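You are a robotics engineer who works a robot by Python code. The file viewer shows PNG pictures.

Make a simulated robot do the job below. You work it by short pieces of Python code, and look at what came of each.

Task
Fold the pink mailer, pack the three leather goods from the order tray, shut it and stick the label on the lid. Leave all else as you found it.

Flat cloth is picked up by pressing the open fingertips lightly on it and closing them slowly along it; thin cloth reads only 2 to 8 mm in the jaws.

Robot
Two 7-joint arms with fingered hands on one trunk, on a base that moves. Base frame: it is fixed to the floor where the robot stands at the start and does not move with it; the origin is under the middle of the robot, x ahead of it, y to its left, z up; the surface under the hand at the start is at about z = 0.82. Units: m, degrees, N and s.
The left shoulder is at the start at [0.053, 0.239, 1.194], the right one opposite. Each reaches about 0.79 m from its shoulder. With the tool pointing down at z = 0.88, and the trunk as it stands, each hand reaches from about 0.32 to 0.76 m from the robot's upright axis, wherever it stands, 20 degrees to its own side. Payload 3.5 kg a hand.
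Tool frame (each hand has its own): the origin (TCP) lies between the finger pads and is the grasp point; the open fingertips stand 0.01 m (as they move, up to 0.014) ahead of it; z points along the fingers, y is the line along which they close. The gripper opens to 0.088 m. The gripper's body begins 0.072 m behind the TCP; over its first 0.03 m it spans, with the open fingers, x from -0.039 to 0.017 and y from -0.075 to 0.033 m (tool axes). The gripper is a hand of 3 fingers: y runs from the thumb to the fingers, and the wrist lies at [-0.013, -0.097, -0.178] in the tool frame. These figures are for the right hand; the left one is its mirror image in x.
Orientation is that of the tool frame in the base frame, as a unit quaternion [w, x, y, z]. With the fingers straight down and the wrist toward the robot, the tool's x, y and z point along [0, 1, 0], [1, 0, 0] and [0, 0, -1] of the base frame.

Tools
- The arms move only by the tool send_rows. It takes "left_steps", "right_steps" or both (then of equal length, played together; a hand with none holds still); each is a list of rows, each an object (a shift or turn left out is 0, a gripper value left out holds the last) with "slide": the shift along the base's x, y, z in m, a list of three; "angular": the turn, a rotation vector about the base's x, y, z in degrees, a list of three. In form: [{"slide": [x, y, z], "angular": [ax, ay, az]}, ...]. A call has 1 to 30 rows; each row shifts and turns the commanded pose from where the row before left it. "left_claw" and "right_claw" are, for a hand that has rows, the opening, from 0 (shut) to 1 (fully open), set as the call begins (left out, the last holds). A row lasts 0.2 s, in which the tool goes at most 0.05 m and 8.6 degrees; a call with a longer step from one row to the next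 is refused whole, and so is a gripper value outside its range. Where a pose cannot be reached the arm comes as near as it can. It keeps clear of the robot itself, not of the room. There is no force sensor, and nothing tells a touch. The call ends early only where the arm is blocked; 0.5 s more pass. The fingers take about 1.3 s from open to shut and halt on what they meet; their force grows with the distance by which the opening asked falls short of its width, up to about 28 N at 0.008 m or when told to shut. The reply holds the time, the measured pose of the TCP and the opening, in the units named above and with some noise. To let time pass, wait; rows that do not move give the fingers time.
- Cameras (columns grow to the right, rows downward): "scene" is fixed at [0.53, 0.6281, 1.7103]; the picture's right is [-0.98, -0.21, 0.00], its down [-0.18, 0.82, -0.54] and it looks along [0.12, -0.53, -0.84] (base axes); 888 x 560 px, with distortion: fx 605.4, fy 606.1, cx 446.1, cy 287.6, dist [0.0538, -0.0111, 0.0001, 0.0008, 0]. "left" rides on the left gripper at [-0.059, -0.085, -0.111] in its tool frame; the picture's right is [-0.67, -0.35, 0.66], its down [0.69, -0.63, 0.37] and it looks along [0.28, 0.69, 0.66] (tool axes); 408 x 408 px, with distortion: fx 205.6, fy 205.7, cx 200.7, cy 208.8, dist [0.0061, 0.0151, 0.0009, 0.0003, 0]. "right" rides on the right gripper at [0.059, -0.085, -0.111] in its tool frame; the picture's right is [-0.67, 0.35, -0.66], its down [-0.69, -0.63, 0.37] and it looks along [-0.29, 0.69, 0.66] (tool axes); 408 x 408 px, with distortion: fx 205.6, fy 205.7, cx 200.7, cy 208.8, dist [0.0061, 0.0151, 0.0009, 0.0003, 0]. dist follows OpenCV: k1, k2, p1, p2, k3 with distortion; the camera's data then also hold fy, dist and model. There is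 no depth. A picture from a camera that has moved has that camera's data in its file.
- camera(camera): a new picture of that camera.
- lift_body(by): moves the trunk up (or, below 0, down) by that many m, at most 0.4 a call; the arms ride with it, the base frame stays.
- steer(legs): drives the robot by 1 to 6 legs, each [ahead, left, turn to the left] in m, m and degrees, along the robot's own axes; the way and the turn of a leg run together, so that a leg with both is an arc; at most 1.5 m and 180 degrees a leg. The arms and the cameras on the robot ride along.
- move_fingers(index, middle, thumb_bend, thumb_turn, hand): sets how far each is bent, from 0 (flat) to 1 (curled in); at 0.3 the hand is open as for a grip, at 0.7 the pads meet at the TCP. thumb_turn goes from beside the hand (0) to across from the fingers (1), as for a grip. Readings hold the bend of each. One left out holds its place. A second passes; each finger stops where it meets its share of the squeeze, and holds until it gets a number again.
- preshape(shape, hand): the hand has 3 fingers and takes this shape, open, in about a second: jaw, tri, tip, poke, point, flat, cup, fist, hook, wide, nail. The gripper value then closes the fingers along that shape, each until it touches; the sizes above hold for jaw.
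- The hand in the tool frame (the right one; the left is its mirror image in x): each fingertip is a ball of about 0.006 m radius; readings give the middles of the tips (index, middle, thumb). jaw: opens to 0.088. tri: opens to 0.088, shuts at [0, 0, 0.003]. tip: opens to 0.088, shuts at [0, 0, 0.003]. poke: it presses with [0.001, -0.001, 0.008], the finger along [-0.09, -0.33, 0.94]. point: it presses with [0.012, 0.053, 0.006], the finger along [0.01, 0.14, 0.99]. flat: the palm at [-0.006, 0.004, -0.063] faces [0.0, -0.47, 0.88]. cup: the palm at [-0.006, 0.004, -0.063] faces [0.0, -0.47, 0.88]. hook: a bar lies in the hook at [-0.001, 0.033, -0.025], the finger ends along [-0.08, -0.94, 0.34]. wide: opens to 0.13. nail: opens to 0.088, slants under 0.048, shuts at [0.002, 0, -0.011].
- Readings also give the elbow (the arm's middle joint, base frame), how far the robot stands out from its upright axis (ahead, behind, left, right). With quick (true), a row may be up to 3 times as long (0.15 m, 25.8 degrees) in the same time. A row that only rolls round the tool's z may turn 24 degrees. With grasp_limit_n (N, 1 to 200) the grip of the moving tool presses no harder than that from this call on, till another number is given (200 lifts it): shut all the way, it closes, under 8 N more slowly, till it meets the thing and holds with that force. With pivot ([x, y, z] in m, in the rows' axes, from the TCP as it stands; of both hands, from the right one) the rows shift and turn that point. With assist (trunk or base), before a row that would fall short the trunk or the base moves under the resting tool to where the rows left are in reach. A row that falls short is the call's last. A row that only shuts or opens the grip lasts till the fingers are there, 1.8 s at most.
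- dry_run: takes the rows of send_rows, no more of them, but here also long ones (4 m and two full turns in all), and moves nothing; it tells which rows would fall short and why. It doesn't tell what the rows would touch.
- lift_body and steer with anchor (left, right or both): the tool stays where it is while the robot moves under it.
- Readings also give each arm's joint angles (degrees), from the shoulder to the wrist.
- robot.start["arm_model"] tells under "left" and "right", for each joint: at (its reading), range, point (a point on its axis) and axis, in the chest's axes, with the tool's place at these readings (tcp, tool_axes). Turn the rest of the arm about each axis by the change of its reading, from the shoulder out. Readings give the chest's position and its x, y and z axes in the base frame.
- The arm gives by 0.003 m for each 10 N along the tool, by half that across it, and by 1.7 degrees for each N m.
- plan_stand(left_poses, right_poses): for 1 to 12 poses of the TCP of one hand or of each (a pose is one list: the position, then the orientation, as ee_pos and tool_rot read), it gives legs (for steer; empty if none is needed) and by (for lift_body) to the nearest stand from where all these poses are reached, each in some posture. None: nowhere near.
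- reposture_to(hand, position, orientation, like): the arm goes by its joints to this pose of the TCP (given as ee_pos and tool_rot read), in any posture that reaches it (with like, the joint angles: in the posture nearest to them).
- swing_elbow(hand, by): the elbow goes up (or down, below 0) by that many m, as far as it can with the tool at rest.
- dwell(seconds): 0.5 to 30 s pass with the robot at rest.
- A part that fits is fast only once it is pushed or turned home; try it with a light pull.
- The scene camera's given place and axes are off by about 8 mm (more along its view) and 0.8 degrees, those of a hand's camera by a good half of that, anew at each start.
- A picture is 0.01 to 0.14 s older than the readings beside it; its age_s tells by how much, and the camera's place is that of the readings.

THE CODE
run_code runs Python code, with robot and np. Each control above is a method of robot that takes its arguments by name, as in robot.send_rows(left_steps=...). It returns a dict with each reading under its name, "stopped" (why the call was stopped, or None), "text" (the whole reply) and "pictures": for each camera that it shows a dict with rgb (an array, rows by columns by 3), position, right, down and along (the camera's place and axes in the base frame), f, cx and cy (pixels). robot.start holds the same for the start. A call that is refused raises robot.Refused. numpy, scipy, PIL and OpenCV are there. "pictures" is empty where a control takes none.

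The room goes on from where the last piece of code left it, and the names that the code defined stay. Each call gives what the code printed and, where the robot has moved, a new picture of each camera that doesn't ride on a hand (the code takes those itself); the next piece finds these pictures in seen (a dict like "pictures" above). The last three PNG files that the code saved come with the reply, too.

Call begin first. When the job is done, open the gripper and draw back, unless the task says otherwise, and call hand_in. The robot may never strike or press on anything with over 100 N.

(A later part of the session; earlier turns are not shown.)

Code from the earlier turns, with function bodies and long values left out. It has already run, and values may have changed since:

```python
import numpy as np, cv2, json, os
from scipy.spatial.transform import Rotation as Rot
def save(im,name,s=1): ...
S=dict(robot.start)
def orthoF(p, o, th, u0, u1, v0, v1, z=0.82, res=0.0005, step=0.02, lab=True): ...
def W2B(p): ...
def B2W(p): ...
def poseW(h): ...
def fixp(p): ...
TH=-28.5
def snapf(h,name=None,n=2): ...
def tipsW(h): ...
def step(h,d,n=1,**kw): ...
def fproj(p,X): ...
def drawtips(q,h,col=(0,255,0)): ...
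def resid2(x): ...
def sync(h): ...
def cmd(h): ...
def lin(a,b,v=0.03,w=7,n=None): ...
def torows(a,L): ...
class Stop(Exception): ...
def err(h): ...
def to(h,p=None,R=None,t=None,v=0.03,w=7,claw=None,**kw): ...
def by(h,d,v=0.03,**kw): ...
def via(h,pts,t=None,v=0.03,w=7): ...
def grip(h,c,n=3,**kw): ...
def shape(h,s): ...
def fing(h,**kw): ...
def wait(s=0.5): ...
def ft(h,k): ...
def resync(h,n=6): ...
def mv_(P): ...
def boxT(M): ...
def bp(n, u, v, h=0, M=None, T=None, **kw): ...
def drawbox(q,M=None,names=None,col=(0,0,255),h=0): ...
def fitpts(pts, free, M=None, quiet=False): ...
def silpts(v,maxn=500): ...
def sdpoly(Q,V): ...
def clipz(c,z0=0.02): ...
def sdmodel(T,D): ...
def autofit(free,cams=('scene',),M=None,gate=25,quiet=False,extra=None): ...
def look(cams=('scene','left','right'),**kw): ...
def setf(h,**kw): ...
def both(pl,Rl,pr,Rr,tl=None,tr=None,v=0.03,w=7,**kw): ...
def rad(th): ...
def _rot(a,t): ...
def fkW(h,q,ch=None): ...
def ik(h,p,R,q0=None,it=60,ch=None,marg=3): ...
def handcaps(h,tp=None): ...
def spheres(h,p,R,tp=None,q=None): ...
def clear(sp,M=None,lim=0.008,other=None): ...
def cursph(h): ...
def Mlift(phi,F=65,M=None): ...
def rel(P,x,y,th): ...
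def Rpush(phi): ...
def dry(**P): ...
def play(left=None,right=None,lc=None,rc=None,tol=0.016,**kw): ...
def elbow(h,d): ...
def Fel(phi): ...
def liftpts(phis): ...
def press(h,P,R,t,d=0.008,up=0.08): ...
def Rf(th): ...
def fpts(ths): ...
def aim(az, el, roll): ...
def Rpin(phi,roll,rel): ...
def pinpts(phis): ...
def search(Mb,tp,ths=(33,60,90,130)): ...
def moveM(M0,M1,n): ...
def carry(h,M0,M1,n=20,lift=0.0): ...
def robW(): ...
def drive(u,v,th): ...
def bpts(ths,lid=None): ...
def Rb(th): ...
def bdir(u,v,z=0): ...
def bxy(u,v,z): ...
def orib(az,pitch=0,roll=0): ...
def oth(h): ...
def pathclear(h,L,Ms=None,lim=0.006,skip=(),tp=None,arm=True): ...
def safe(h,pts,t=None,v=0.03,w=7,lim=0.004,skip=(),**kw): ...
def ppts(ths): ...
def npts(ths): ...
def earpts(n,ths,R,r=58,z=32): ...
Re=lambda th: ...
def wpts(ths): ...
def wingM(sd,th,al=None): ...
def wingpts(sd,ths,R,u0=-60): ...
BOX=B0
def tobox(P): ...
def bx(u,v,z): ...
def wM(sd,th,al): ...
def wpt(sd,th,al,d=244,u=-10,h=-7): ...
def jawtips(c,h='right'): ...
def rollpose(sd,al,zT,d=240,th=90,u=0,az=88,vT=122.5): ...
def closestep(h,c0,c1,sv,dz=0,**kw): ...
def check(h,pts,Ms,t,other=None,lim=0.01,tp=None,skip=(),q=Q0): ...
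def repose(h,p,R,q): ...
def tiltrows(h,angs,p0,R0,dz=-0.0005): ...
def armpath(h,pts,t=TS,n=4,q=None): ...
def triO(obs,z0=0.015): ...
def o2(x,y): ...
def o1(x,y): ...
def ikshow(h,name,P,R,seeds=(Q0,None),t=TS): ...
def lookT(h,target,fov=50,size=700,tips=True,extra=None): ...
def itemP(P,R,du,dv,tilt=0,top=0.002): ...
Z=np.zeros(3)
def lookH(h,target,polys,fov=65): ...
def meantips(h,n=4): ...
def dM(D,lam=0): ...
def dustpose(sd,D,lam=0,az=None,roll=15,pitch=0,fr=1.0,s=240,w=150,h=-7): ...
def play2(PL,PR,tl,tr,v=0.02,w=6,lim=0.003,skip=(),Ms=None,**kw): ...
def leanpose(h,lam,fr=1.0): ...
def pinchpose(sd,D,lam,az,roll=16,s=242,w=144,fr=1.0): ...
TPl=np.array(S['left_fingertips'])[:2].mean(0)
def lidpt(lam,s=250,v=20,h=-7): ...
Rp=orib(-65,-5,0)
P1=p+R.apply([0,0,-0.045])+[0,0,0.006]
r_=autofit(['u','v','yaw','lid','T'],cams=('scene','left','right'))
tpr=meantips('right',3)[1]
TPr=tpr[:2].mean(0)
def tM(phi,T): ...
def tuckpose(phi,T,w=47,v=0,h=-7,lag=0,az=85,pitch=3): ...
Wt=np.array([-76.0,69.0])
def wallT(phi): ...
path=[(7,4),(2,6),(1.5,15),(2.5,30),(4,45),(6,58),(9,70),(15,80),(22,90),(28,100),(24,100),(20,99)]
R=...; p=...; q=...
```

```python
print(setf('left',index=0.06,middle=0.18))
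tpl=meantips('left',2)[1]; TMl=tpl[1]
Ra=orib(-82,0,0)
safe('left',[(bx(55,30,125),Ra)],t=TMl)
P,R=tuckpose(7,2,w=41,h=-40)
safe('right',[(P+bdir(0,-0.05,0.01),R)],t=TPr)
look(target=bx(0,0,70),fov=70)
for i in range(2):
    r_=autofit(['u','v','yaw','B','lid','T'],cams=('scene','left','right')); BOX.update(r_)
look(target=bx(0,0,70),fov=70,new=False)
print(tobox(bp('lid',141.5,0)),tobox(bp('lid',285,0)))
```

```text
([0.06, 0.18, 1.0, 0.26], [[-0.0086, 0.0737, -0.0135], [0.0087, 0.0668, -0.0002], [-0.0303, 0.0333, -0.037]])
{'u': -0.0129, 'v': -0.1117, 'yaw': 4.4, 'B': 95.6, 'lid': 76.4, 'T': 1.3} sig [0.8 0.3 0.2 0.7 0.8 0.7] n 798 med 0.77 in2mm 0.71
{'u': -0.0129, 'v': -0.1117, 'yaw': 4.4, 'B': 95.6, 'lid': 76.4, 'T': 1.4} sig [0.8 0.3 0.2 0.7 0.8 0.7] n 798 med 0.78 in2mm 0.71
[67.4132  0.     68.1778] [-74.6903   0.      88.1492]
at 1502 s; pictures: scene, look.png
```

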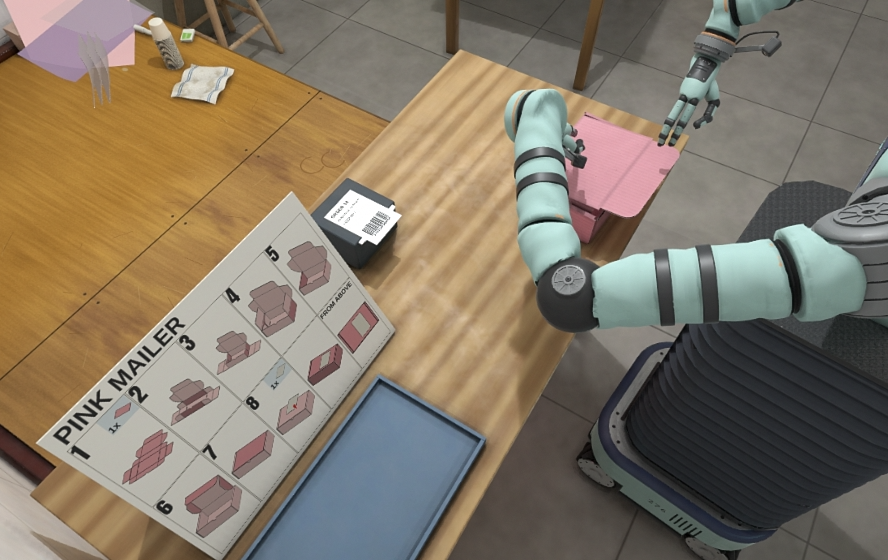

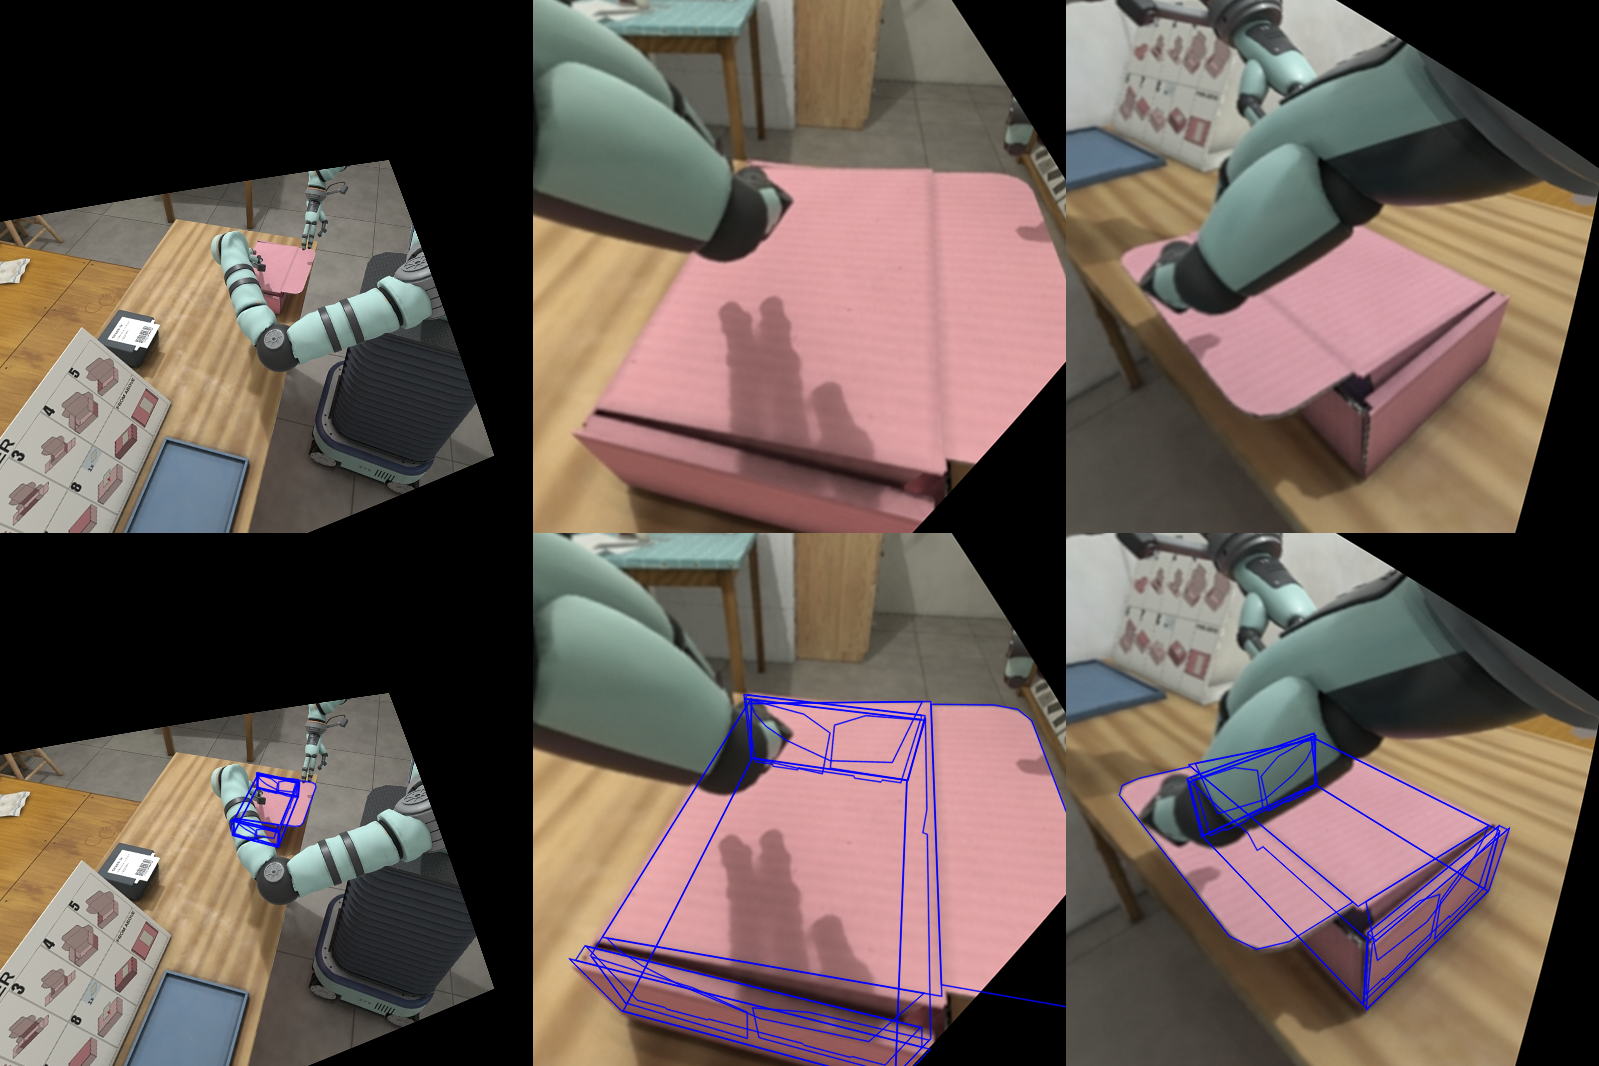

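```python
pL=snapf('left'); pR=snapf('right'); pS=snapf('scene')
def orthoB(p,u0,u1,v0,v1,z,res=0.0003,M=None):
    M=M or BOX
    return orthoF(p,W2B([M['u'],M['v'],0]),TH+M['yaw'],u0,u1,v0,v1,z=0.82+z,res=res,step=0.02)
BOX.update(u=-0.017,v=-0.1117,yaw=4.4)
a=orthoB(pL,-0.10,0.10,0.06,0.14,0.070,res=0.00022); b=orthoB(pR,-0.10,0.10,-0.14,-0.06,0.070,res=0.00022); c=orthoB(pS,-0.10,0.10,0.06,0.14,0.070,res=0.00022); d=orthoB(pS,-0.10,0.10,-0.14,-0.06,0.070,res=0.00022)
save(np.hstack([a,b,c,d]),'ortho.png')
print(tobox(B2W(pL['position'])),tobox(B2W(pR['position'])))
```

```text
[-32.3359 160.4948 231.4239] [-170.3406 -195.4415  247.0976]
at 1502 s; pictures: ortho.png
```

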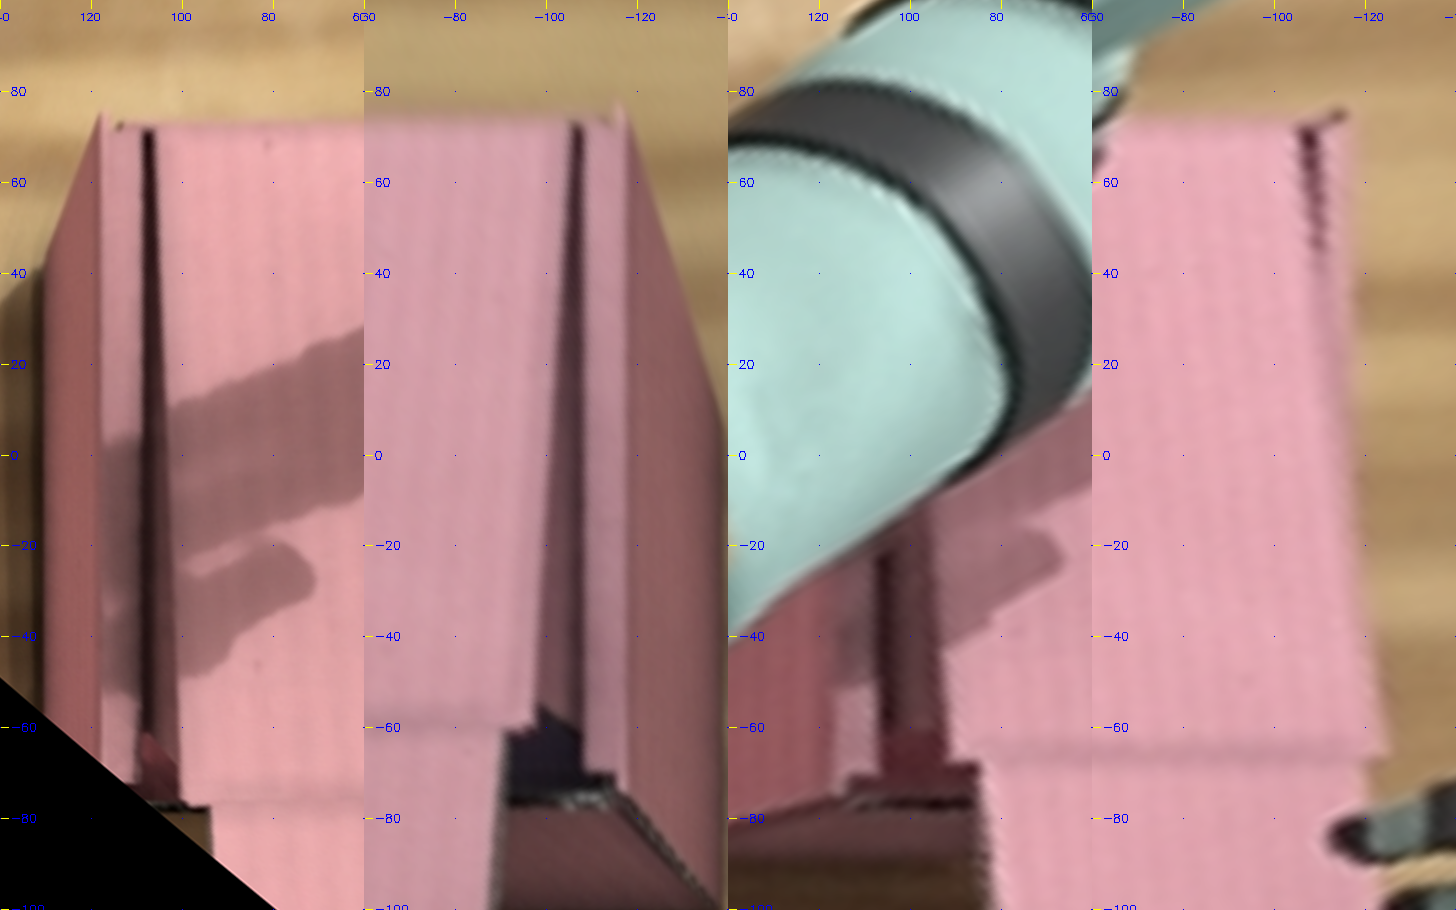

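```python
import inspect
BOX['B']=91.5; BOX['lid']=80.5
print(Wt)
for s in (142,200,285): print(s,tobox(bp('lid',s,0,0)).round(1))
print(tobox(bp('T',347,0,0)).round(1))
print(tobox(bp('F',-142,0,0)).round(1))
for h in ('left','right'): print(h,tobox(tipsW(h)).round(1))
look(target=bx(-20,0,70))
```

```text
[-76.  69.]
142 [71.7  0.  68.5]
200 [14.3  0.  76.6]
285 [-69.9   0.   88.4]
[-131.5    0.    95.6]
[-75.2  -0.   69. ]
left [[ 33.6  20.3 141.1]
 [ 49.9  30.8 126.9]
 [  6.5  58.5 163.6]]
right [[-117.6  -52.2  140.9]
 [-101.2  -45.6  140.4]
 [-139.3  -78.   176.7]]
at 1502 s; pictures: look.png
```

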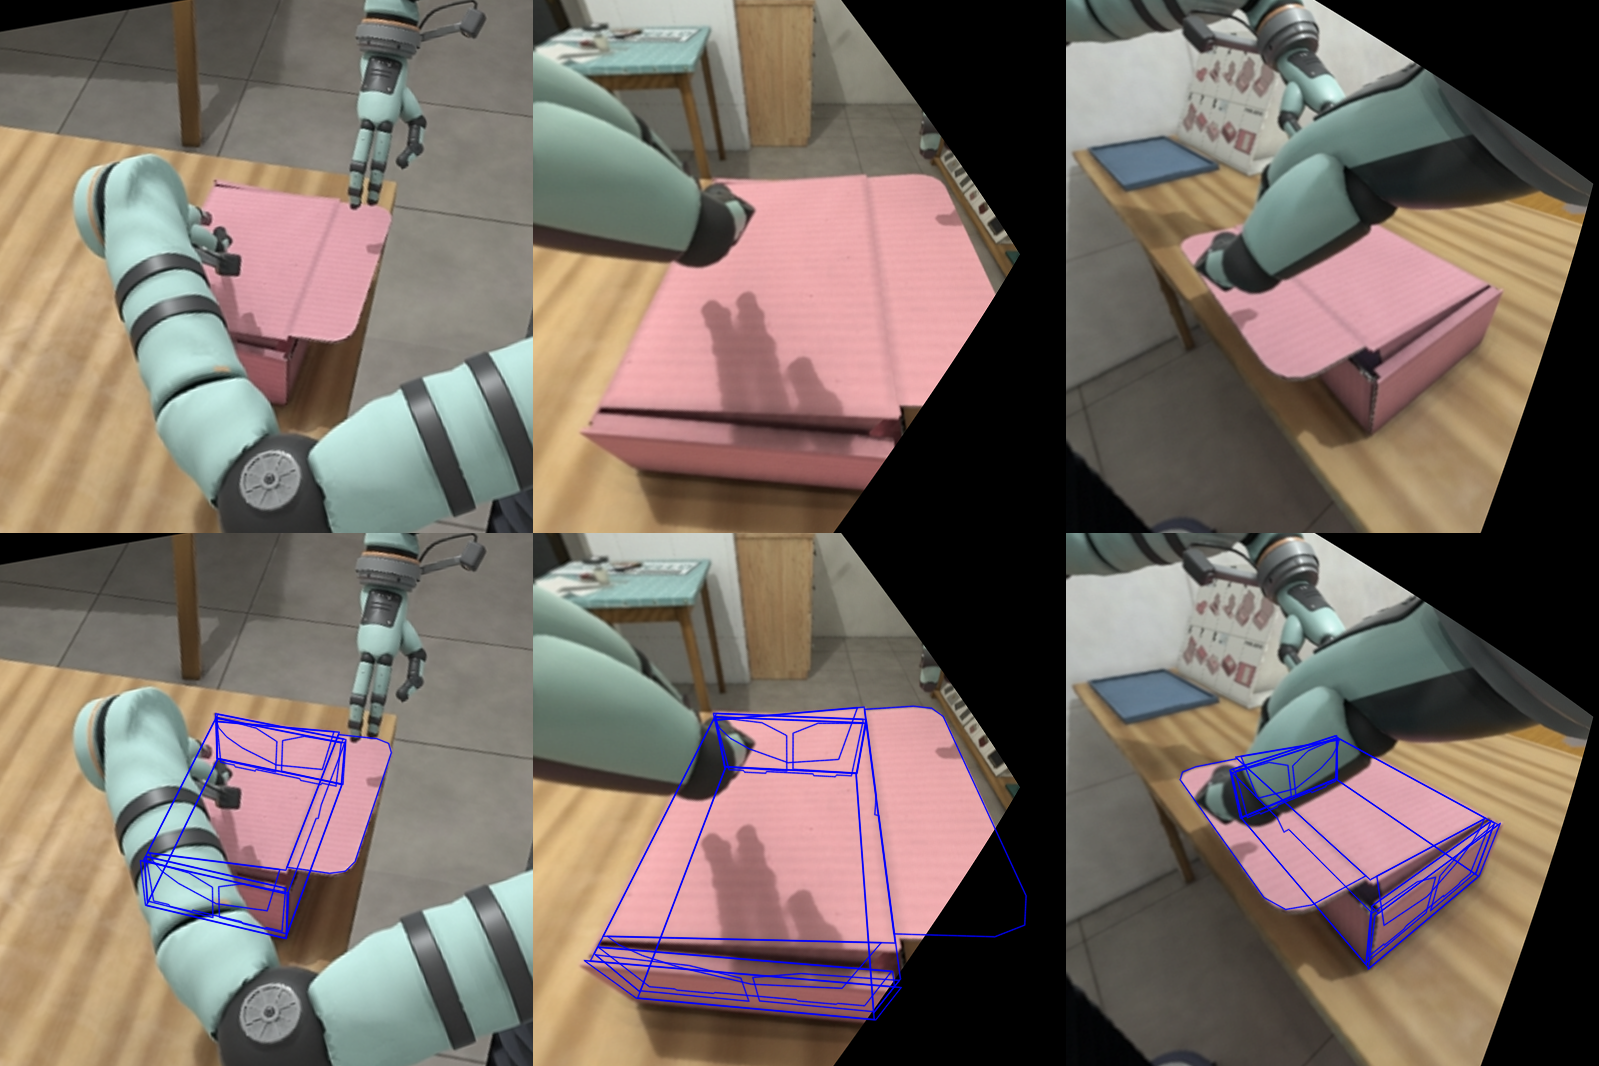

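```python
print(TMl,tpl, S['left_bend'])
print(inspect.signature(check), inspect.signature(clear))
check('left',[(bx(68,8,100),Ra),(bx(68,8,78),Ra)],[BOX,BOX],TMl,tp=np.array(S['left_fingertips']))
safe('left',[(bx(68,8,110),Ra),(bx(68,8,84),Ra)],t=TMl,v=0.02,lim=0.001)
a,b=meantips('left',2); print(tobox(a).round(1),b.round(4),err('left'))
lookT('right',bx(68,8,75),fov=40)
```

```text
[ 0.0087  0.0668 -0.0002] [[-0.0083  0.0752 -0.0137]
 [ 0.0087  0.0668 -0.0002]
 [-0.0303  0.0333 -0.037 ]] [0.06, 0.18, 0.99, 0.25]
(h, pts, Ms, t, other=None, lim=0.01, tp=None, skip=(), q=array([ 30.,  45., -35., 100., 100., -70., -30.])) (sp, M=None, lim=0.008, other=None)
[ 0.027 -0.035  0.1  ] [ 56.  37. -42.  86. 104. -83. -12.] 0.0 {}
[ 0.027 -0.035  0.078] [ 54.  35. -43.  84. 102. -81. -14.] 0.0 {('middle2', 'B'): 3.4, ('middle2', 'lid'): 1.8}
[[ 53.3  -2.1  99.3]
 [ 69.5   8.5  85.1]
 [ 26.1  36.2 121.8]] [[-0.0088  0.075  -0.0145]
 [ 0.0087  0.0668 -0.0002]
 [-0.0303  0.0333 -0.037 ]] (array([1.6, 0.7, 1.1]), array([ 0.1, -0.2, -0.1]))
at 1505 s; pictures: scene, look.png
```

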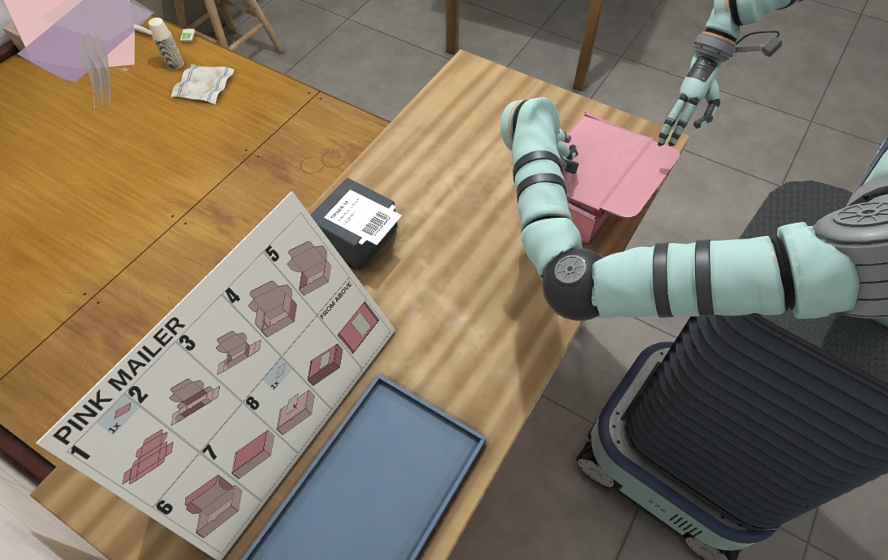

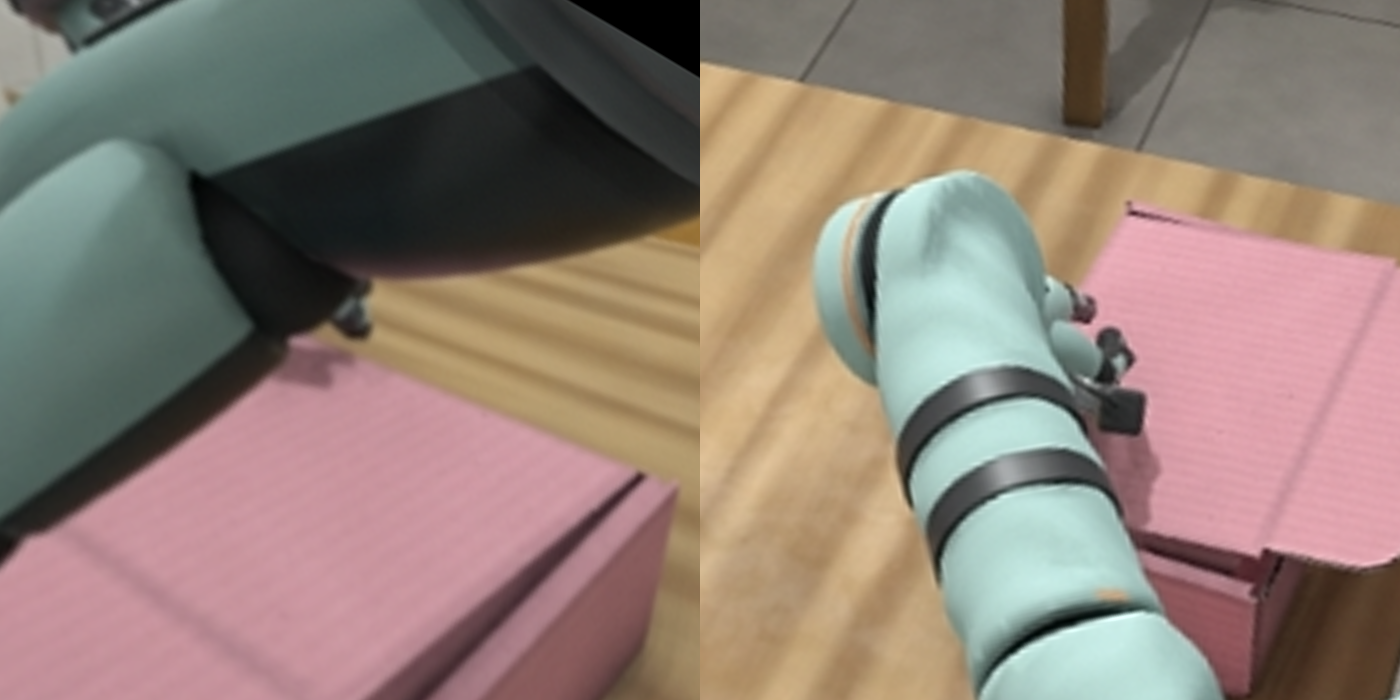

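```python
for z in (77,73,70):
    to('left',bx(66.5,8,z),Ra,t=TMl,v=0.004)
    a,b=meantips('left',2); print(z,tobox(a)[1].round(1),(b[1]*1000).round(1),S['left_bend'],err('left'))
look(target=bx(-20,0,70))
```

```text
77 [68.7  6.8 79.2] [ 8.7 66.8 -0.2] [0.06, 0.18, 1.0, 0.25] (array([ 2.2, -1. ,  2. ]), array([ 0.1, -0.2, -0.1]))
73 [69.2  7.3 76.7] [ 9.4 66.4 -0.8] [0.06, 0.18, 1.0, 0.26] (array([ 3. , -0.7,  3. ]), array([-0.2, -0.3,  0. ]))
70 [69.9  4.9 76.1] [ 9.6 69.6 -1.7] [0.06, 0.15, 1.0, 0.26] (array([ 2.4, -0.9,  1.5]), array([-0.5, -0.3,  0. ]))
at 1510 s; pictures: scene, look.png
```

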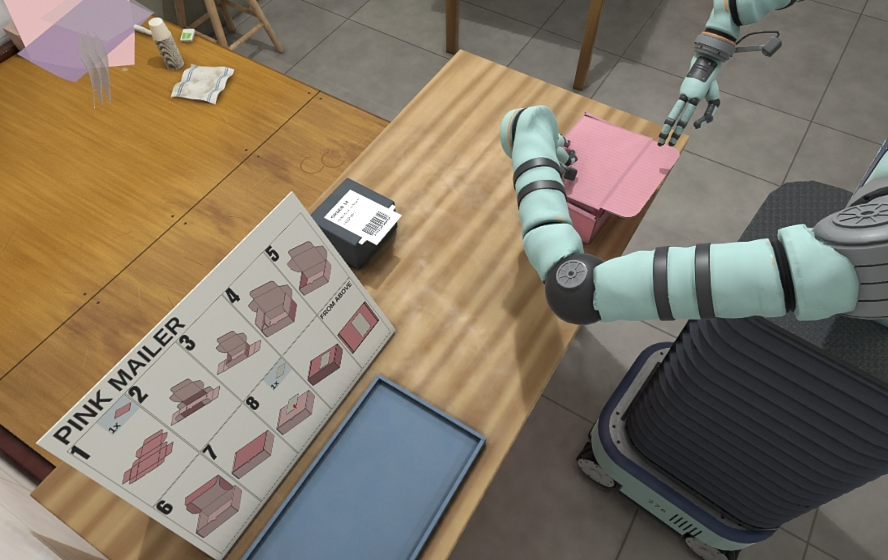

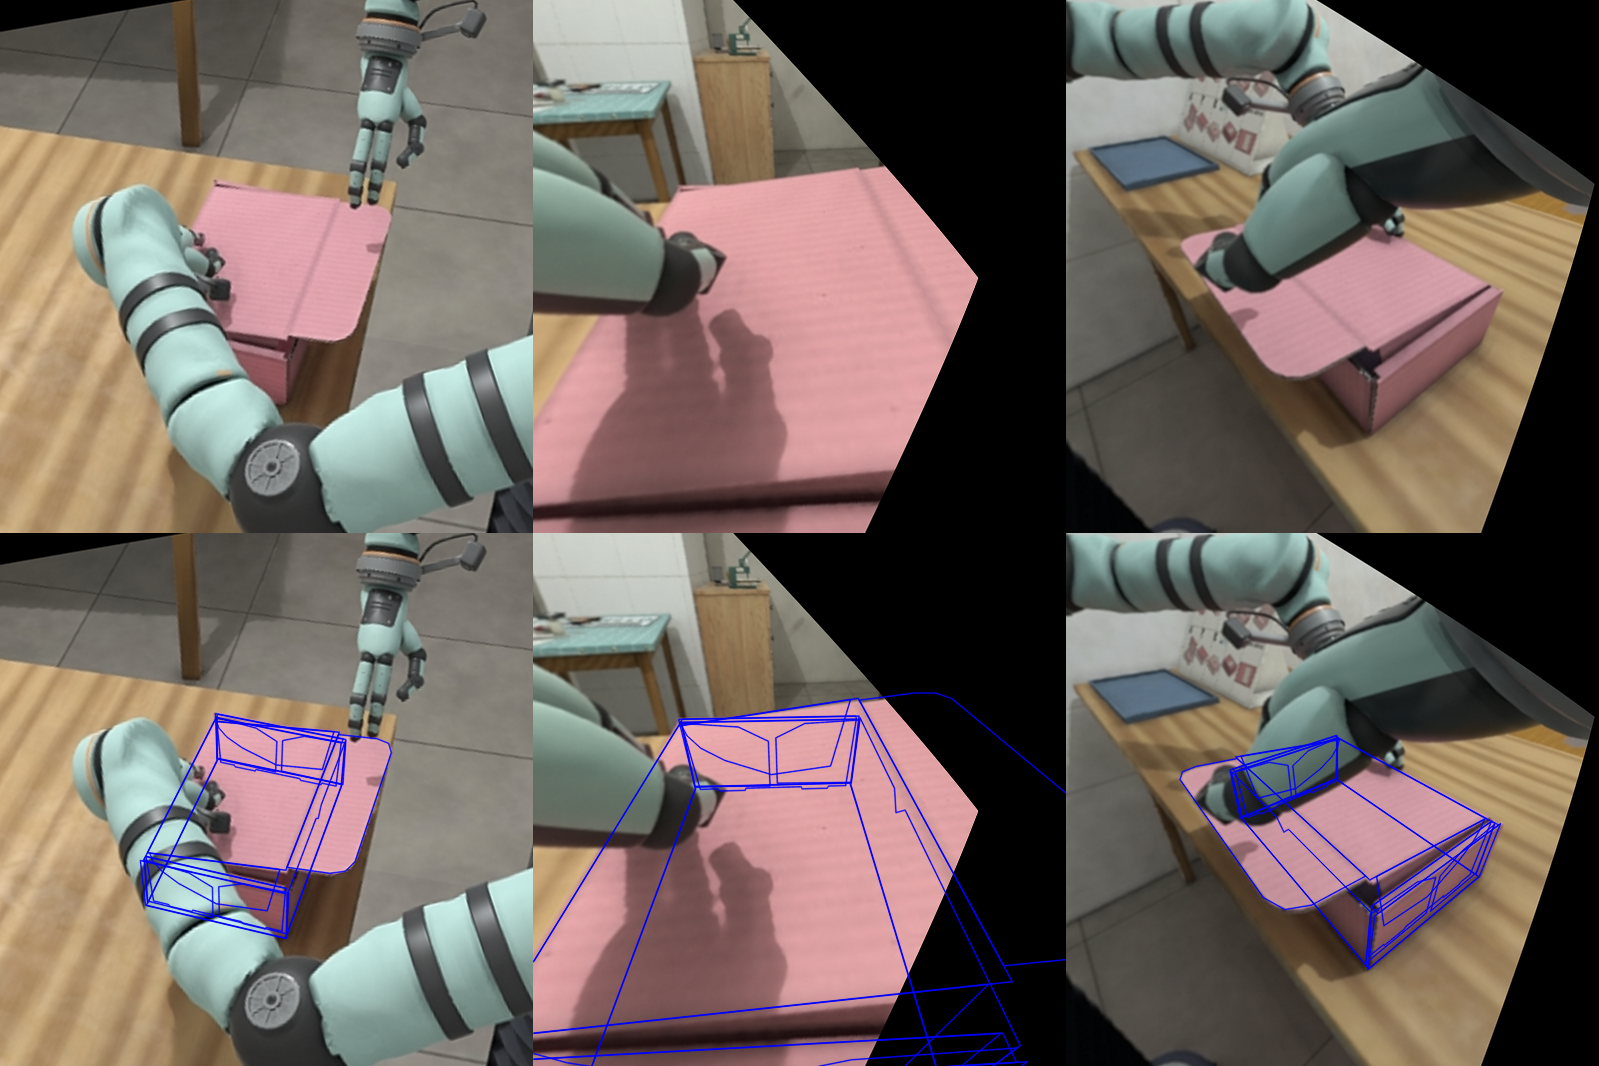

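```python
for phi in (0,1,2,3,4,6,9,12,15,18,22,24,26,28): 
    C=tobox(bp('lid',285,0,0,M=tM(phi,0))); T=wallT(phi); d=np.hypot(C[0]-Wt[0],C[2]-1-Wt[1])
    print(phi,round(T,1),C.round(1),round(d,1))
print(TPr,tpr,S['right_bend'])
PATH=[(7,4),(2,6),(1.5,15),(2,30),(3,45),(5,58),(8,70),(14,82),(21,93),(26,102),(24,103),(21,101)]
for phi,T in PATH:
    P,R=tuckpose(phi,T,w=40,lag=0.12*T)
    p=P-R.apply(TPr)
    print(phi,T,tobox(P).round(1),[tobox(p+R.apply(t)).round(0) for t in tpr])
```

```text
0 -17.8 [-71.3   0.   68.5] 5.0
1 12.7 [-71.2   0.   71. ] 4.9
2 37.9 [-71.2   0.   73.5] 5.9
3 53.5 [-71.1   0.   76. ] 7.8
4 63.1 [-70.9  -0.   78.5] 9.9
6 73.7 [-70.5   0.   83.5] 14.6
9 81.7 [-69.5  -0.   90.9] 21.9
12 86.5 [-68.1   0.   98.3] 29.4
15 89.9 [-66.4  -0.  105.6] 36.9
18 92.6 [-64.2   0.  112.8] 44.4
22 95.8 [-60.8   0.  122.2] 54.4
24 97.2 [-58.9   0.  126.8] 59.4
26 98.6 [-56.7   0.  131.4] 64.3
28 99.9 [-54.5   0.  135.8] 69.3
[-0.0014  0.063  -0.0016] [[ 0.0065  0.059  -0.0013]
 [-0.0092  0.067  -0.0018]
 [ 0.0295  0.0327 -0.037 ]] [0.22, 0.18, 1.0, 0.28]
7 4 [-109.8   -0.    95. ] [array([-118.,   -3.,   95.]), array([-102.,    3.,   95.]), array([-141.,  -29.,  131.])]
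2 6 [-111.6    0.    77.7] [array([-120.,   -3.,   77.]), array([-103.,    3.,   79.]), array([-147.,  -29.,  110.])]
1.5 15 [-111.7    0.    69.7] [array([-120.,   -3.,   68.]), array([-104.,    3.,   72.]), array([-151.,  -29.,   96.])]
2 30 [-109.8    0.    60.9] [array([-117.,   -3.,   57.]), array([-103.,    3.,   65.]), array([-154.,  -29.,   78.])]
3 45 [-105.5   -0.    54.4] [array([-112.,   -3.,   49.]), array([-99.,   3.,  60.]), array([-153.,  -29.,   62.])]
5 58 [-100.4   -0.    53.3] [array([-106.,   -3.,   47.]), array([-95.,   3.,  59.]), array([-148.,  -29.,   53.])]
8 70 [-94.8   0.   56.4] [array([-99.,  -3.,  50.]), array([-90.,   3.,  63.]), array([-142.,  -29.,   49.])]
14 82 [-88.5   0.   68.7] [array([-92.,  -3.,  62.]), array([-85.,   3.,  76.]), array([-135.,  -29.,   58.])]
21 93 [-80.8   0.   84. ] [array([-84.,  -3.,  77.]), array([-77.,   3.,  91.]), array([-127.,  -29.,   71.])]
26 102 [-73.2  -0.   94.3] [array([-76.,  -3.,  87.]), array([-70.,   3., 102.]), array([-118.,  -29.,   79.])]
24 103 [-73.4   0.   88.9] [array([-76.,  -3.,  81.]), array([-71.,   3.,  97.]), array([-118.,  -29.,   72.])]
21 101 [-75.6   0.   81.7] [array([-78.,  -3.,  74.]), array([-73.,   3.,  89.]), array([-120.,  -29.,   63.])]
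at 1510 s; pictures: none, as the robot has not moved
```

```python
def tp_(phi,T,w=40): return tuckpose(phi,T,w=w,lag=0.12*T)
P,R=tp_(7,4)
print(tobox(poseW('right')[0]+poseW('right')[1].apply(TPr)))
safe('right',[(P+[0,0,0.03],R),(P+[0,0,0.012],R)],t=TPr,v=0.02,lim=0.002)
play(right=via('right',[tp_(7,4),tp_(2,6),tp_(1.5,15),tp_(2,30)],t=TPr,v=0.006,w=3))
a,b=meantips('right',2); print(tobox(a).round(1),(b*1000).round(1),err('right'))
print(tobox(tipsW('left'))[1],S['left_bend'])
look(target=bx(-50,0,70),M=tM(2,30))
```

```text
[-106.7017  -48.9696  141.2727]
[[-120.9    4.3   67. ]
 [-103.3    6.    70.4]
 [-154.   -27.8   82.7]] [[  8.4  64.8  -5.6]
 [ -8.8  67.7  -1.2]
 [ 28.7  32.8 -36.2]] (array([-0.6,  2.3,  4.9]), array([ 1.2, -0.5,  0.2]))
[68.9616  5.9916 75.4885] [0.06, 0.17, 1.0, 0.24]
Traceback (most recent call last):
  File "code172", line 8, in <module>
    look(target=bx(-50,0,70),M=tM(2,30))
    ~~~~^^^^^^^^^^^^^^^^^^^^^^^^^^^^^^^^
  File "code22", line 5, in look
    kw.setdefault('size',min(760,1600//len(cams))); return _look(cams,**kw)
                                                           ~~~~~^^^^^^^^^^^
TypeError: look() got an unexpected keyword argument 'M'
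at 1515 s; pictures: scene
```

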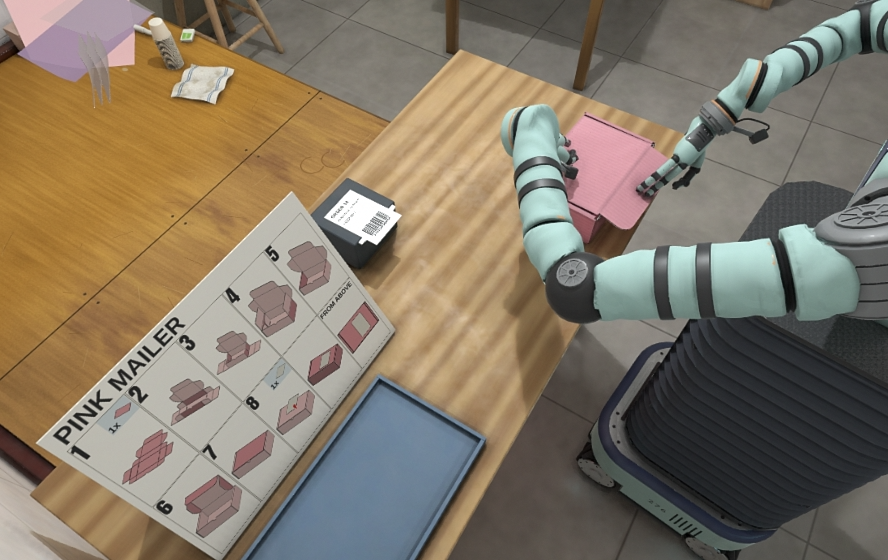

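```python
BOX.update(lid=86.5,T=20)
look(target=bx(-50,0,70))
```

```text
at 1515 s; pictures: look.png
```

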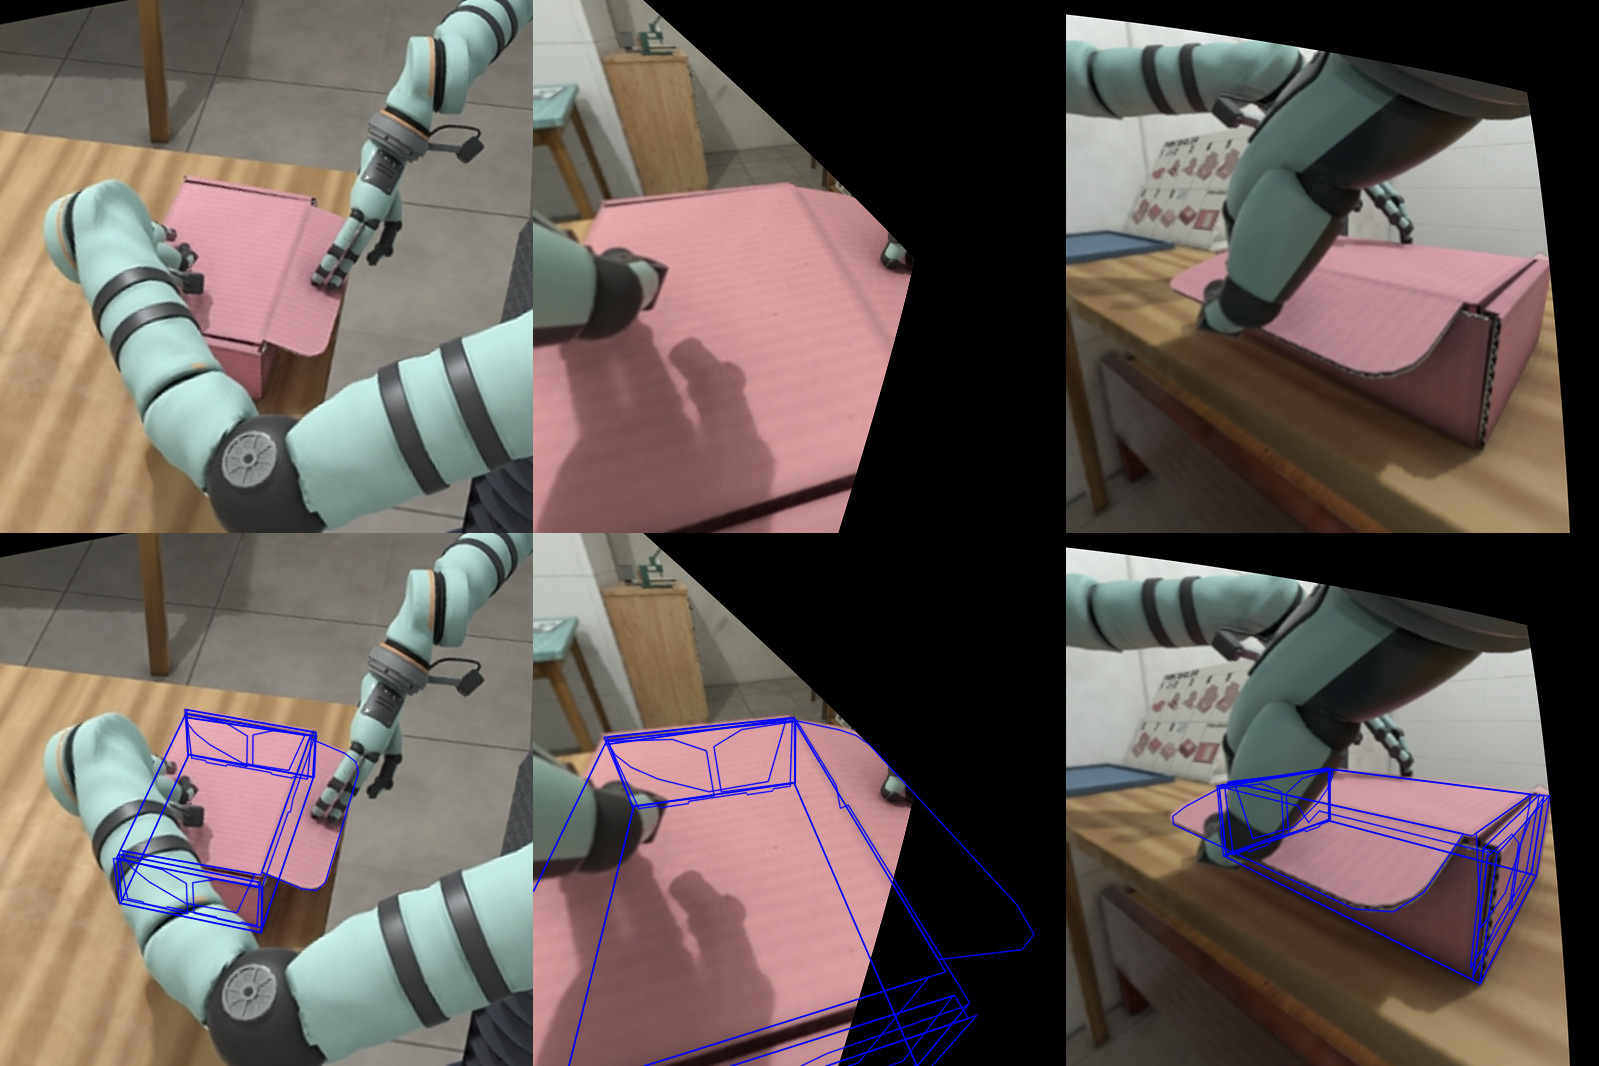

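```python
to('left',bx(66.5,8,67.5),Ra,t=TMl,v=0.004)
print(tobox(tipsW('left'))[1],S['left_bend'],err('left'))
play(right=via('right',[tp_(2.5,45),tp_(4,58),tp_(6,68)],t=TPr,v=0.005,w=3))
a,b=meantips('right',2); print(tobox(a).round(1),(b*1000).round(1),err('right'))
print(tobox(tipsW('left'))[1],S['left_bend'])
BOX.update(lid=84,T=56)
look(target=bx(-50,0,70))
```

```text
[68.3963  3.2436 74.8958] [0.06, 0.15, 1.0, 0.26] (array([ 1.2, -0.7,  3.2]), array([-0.7, -0.5,  0.1]))
[[-110.     4.3   52. ]
 [ -93.4    4.2   62.5]
 [-144.7  -29.9   49.3]] [[  9.4  67.   -7.4]
 [ -8.8  68.   -0. ]
 [ 28.7  32.8 -36.2]] (array([-1.9,  0.1,  3.6]), array([ 0.6, -0. ,  0.6]))
[69.5038  5.6016 76.0205] [0.06, 0.17, 1.0, 0.25]
at 1520 s; pictures: scene, look.png
```

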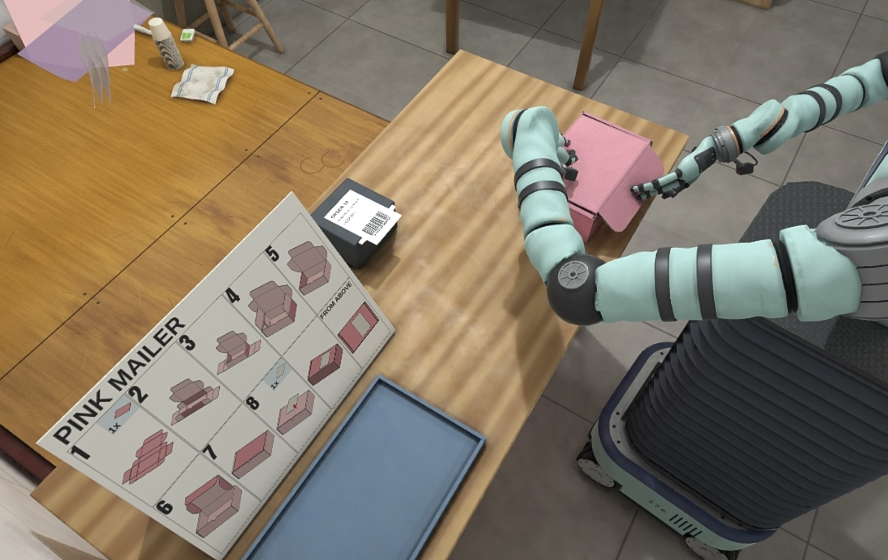

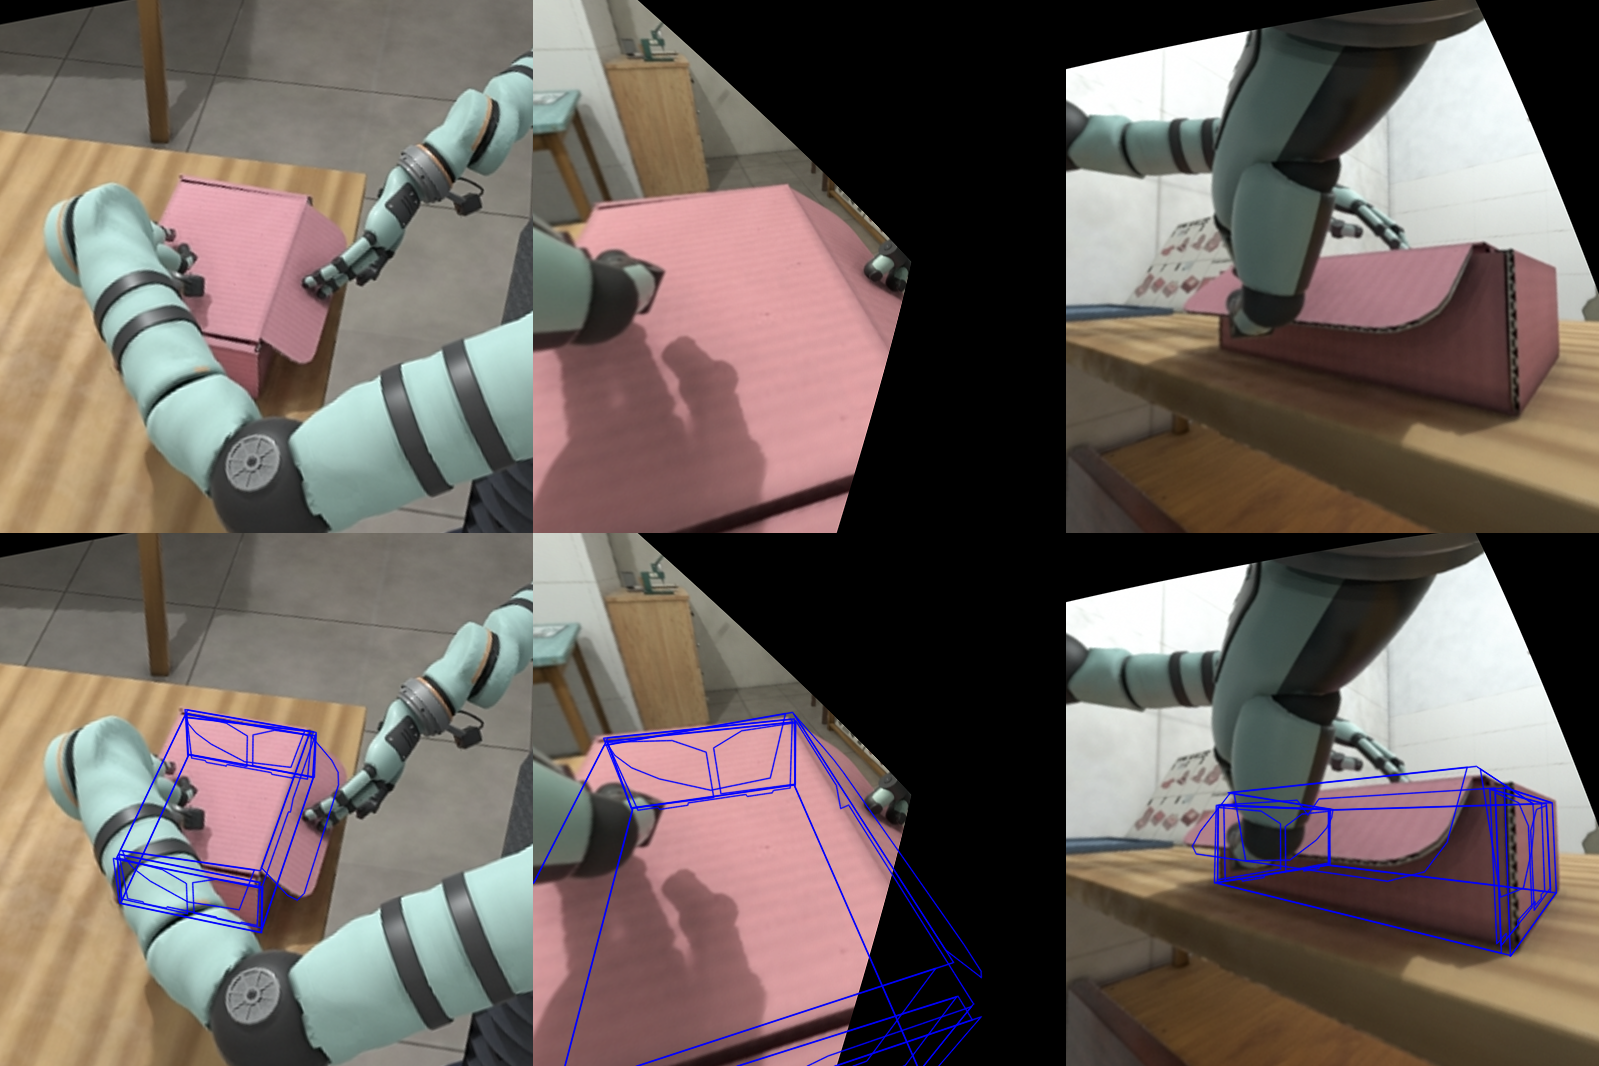

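```python
BOX.update(lid=86.5,T=40,u=-0.012)
r=autofit(['u','v','yaw','lid','T'],cams=('scene','left','right'))
print(r); print(BOX)
look(target=bx(-50,0,70),new=False)
```

```text
{'u': -0.0101, 'v': -0.1123, 'yaw': 4.7, 'lid': 85.4, 'T': 37.2} sig [0.2 0.3 0.2 0.2 0.6] n 601 med 0.44 in2mm 0.82
{'u': -0.0101, 'v': -0.1123, 'yaw': 4.7, 'lid': 85.4, 'T': 37.2}
{'u': -0.012, 'v': -0.1117, 'yaw': 4.4, 'F': 89, 'B': 91.5, 'lid': 86.5, 'T': 40, 'DL': 87, 'DR': 87, 'BR': 90, 'FR': 90, 'SR': 90, 'sR': 90.0, 'IR': 90.0, 'FL': 90, 'BL': 90, 'rx': 0, 'z': 0, 'SL': 90, 'sL': 90.0, 'IL': 90.0}
at 1520 s; pictures: look.png
```

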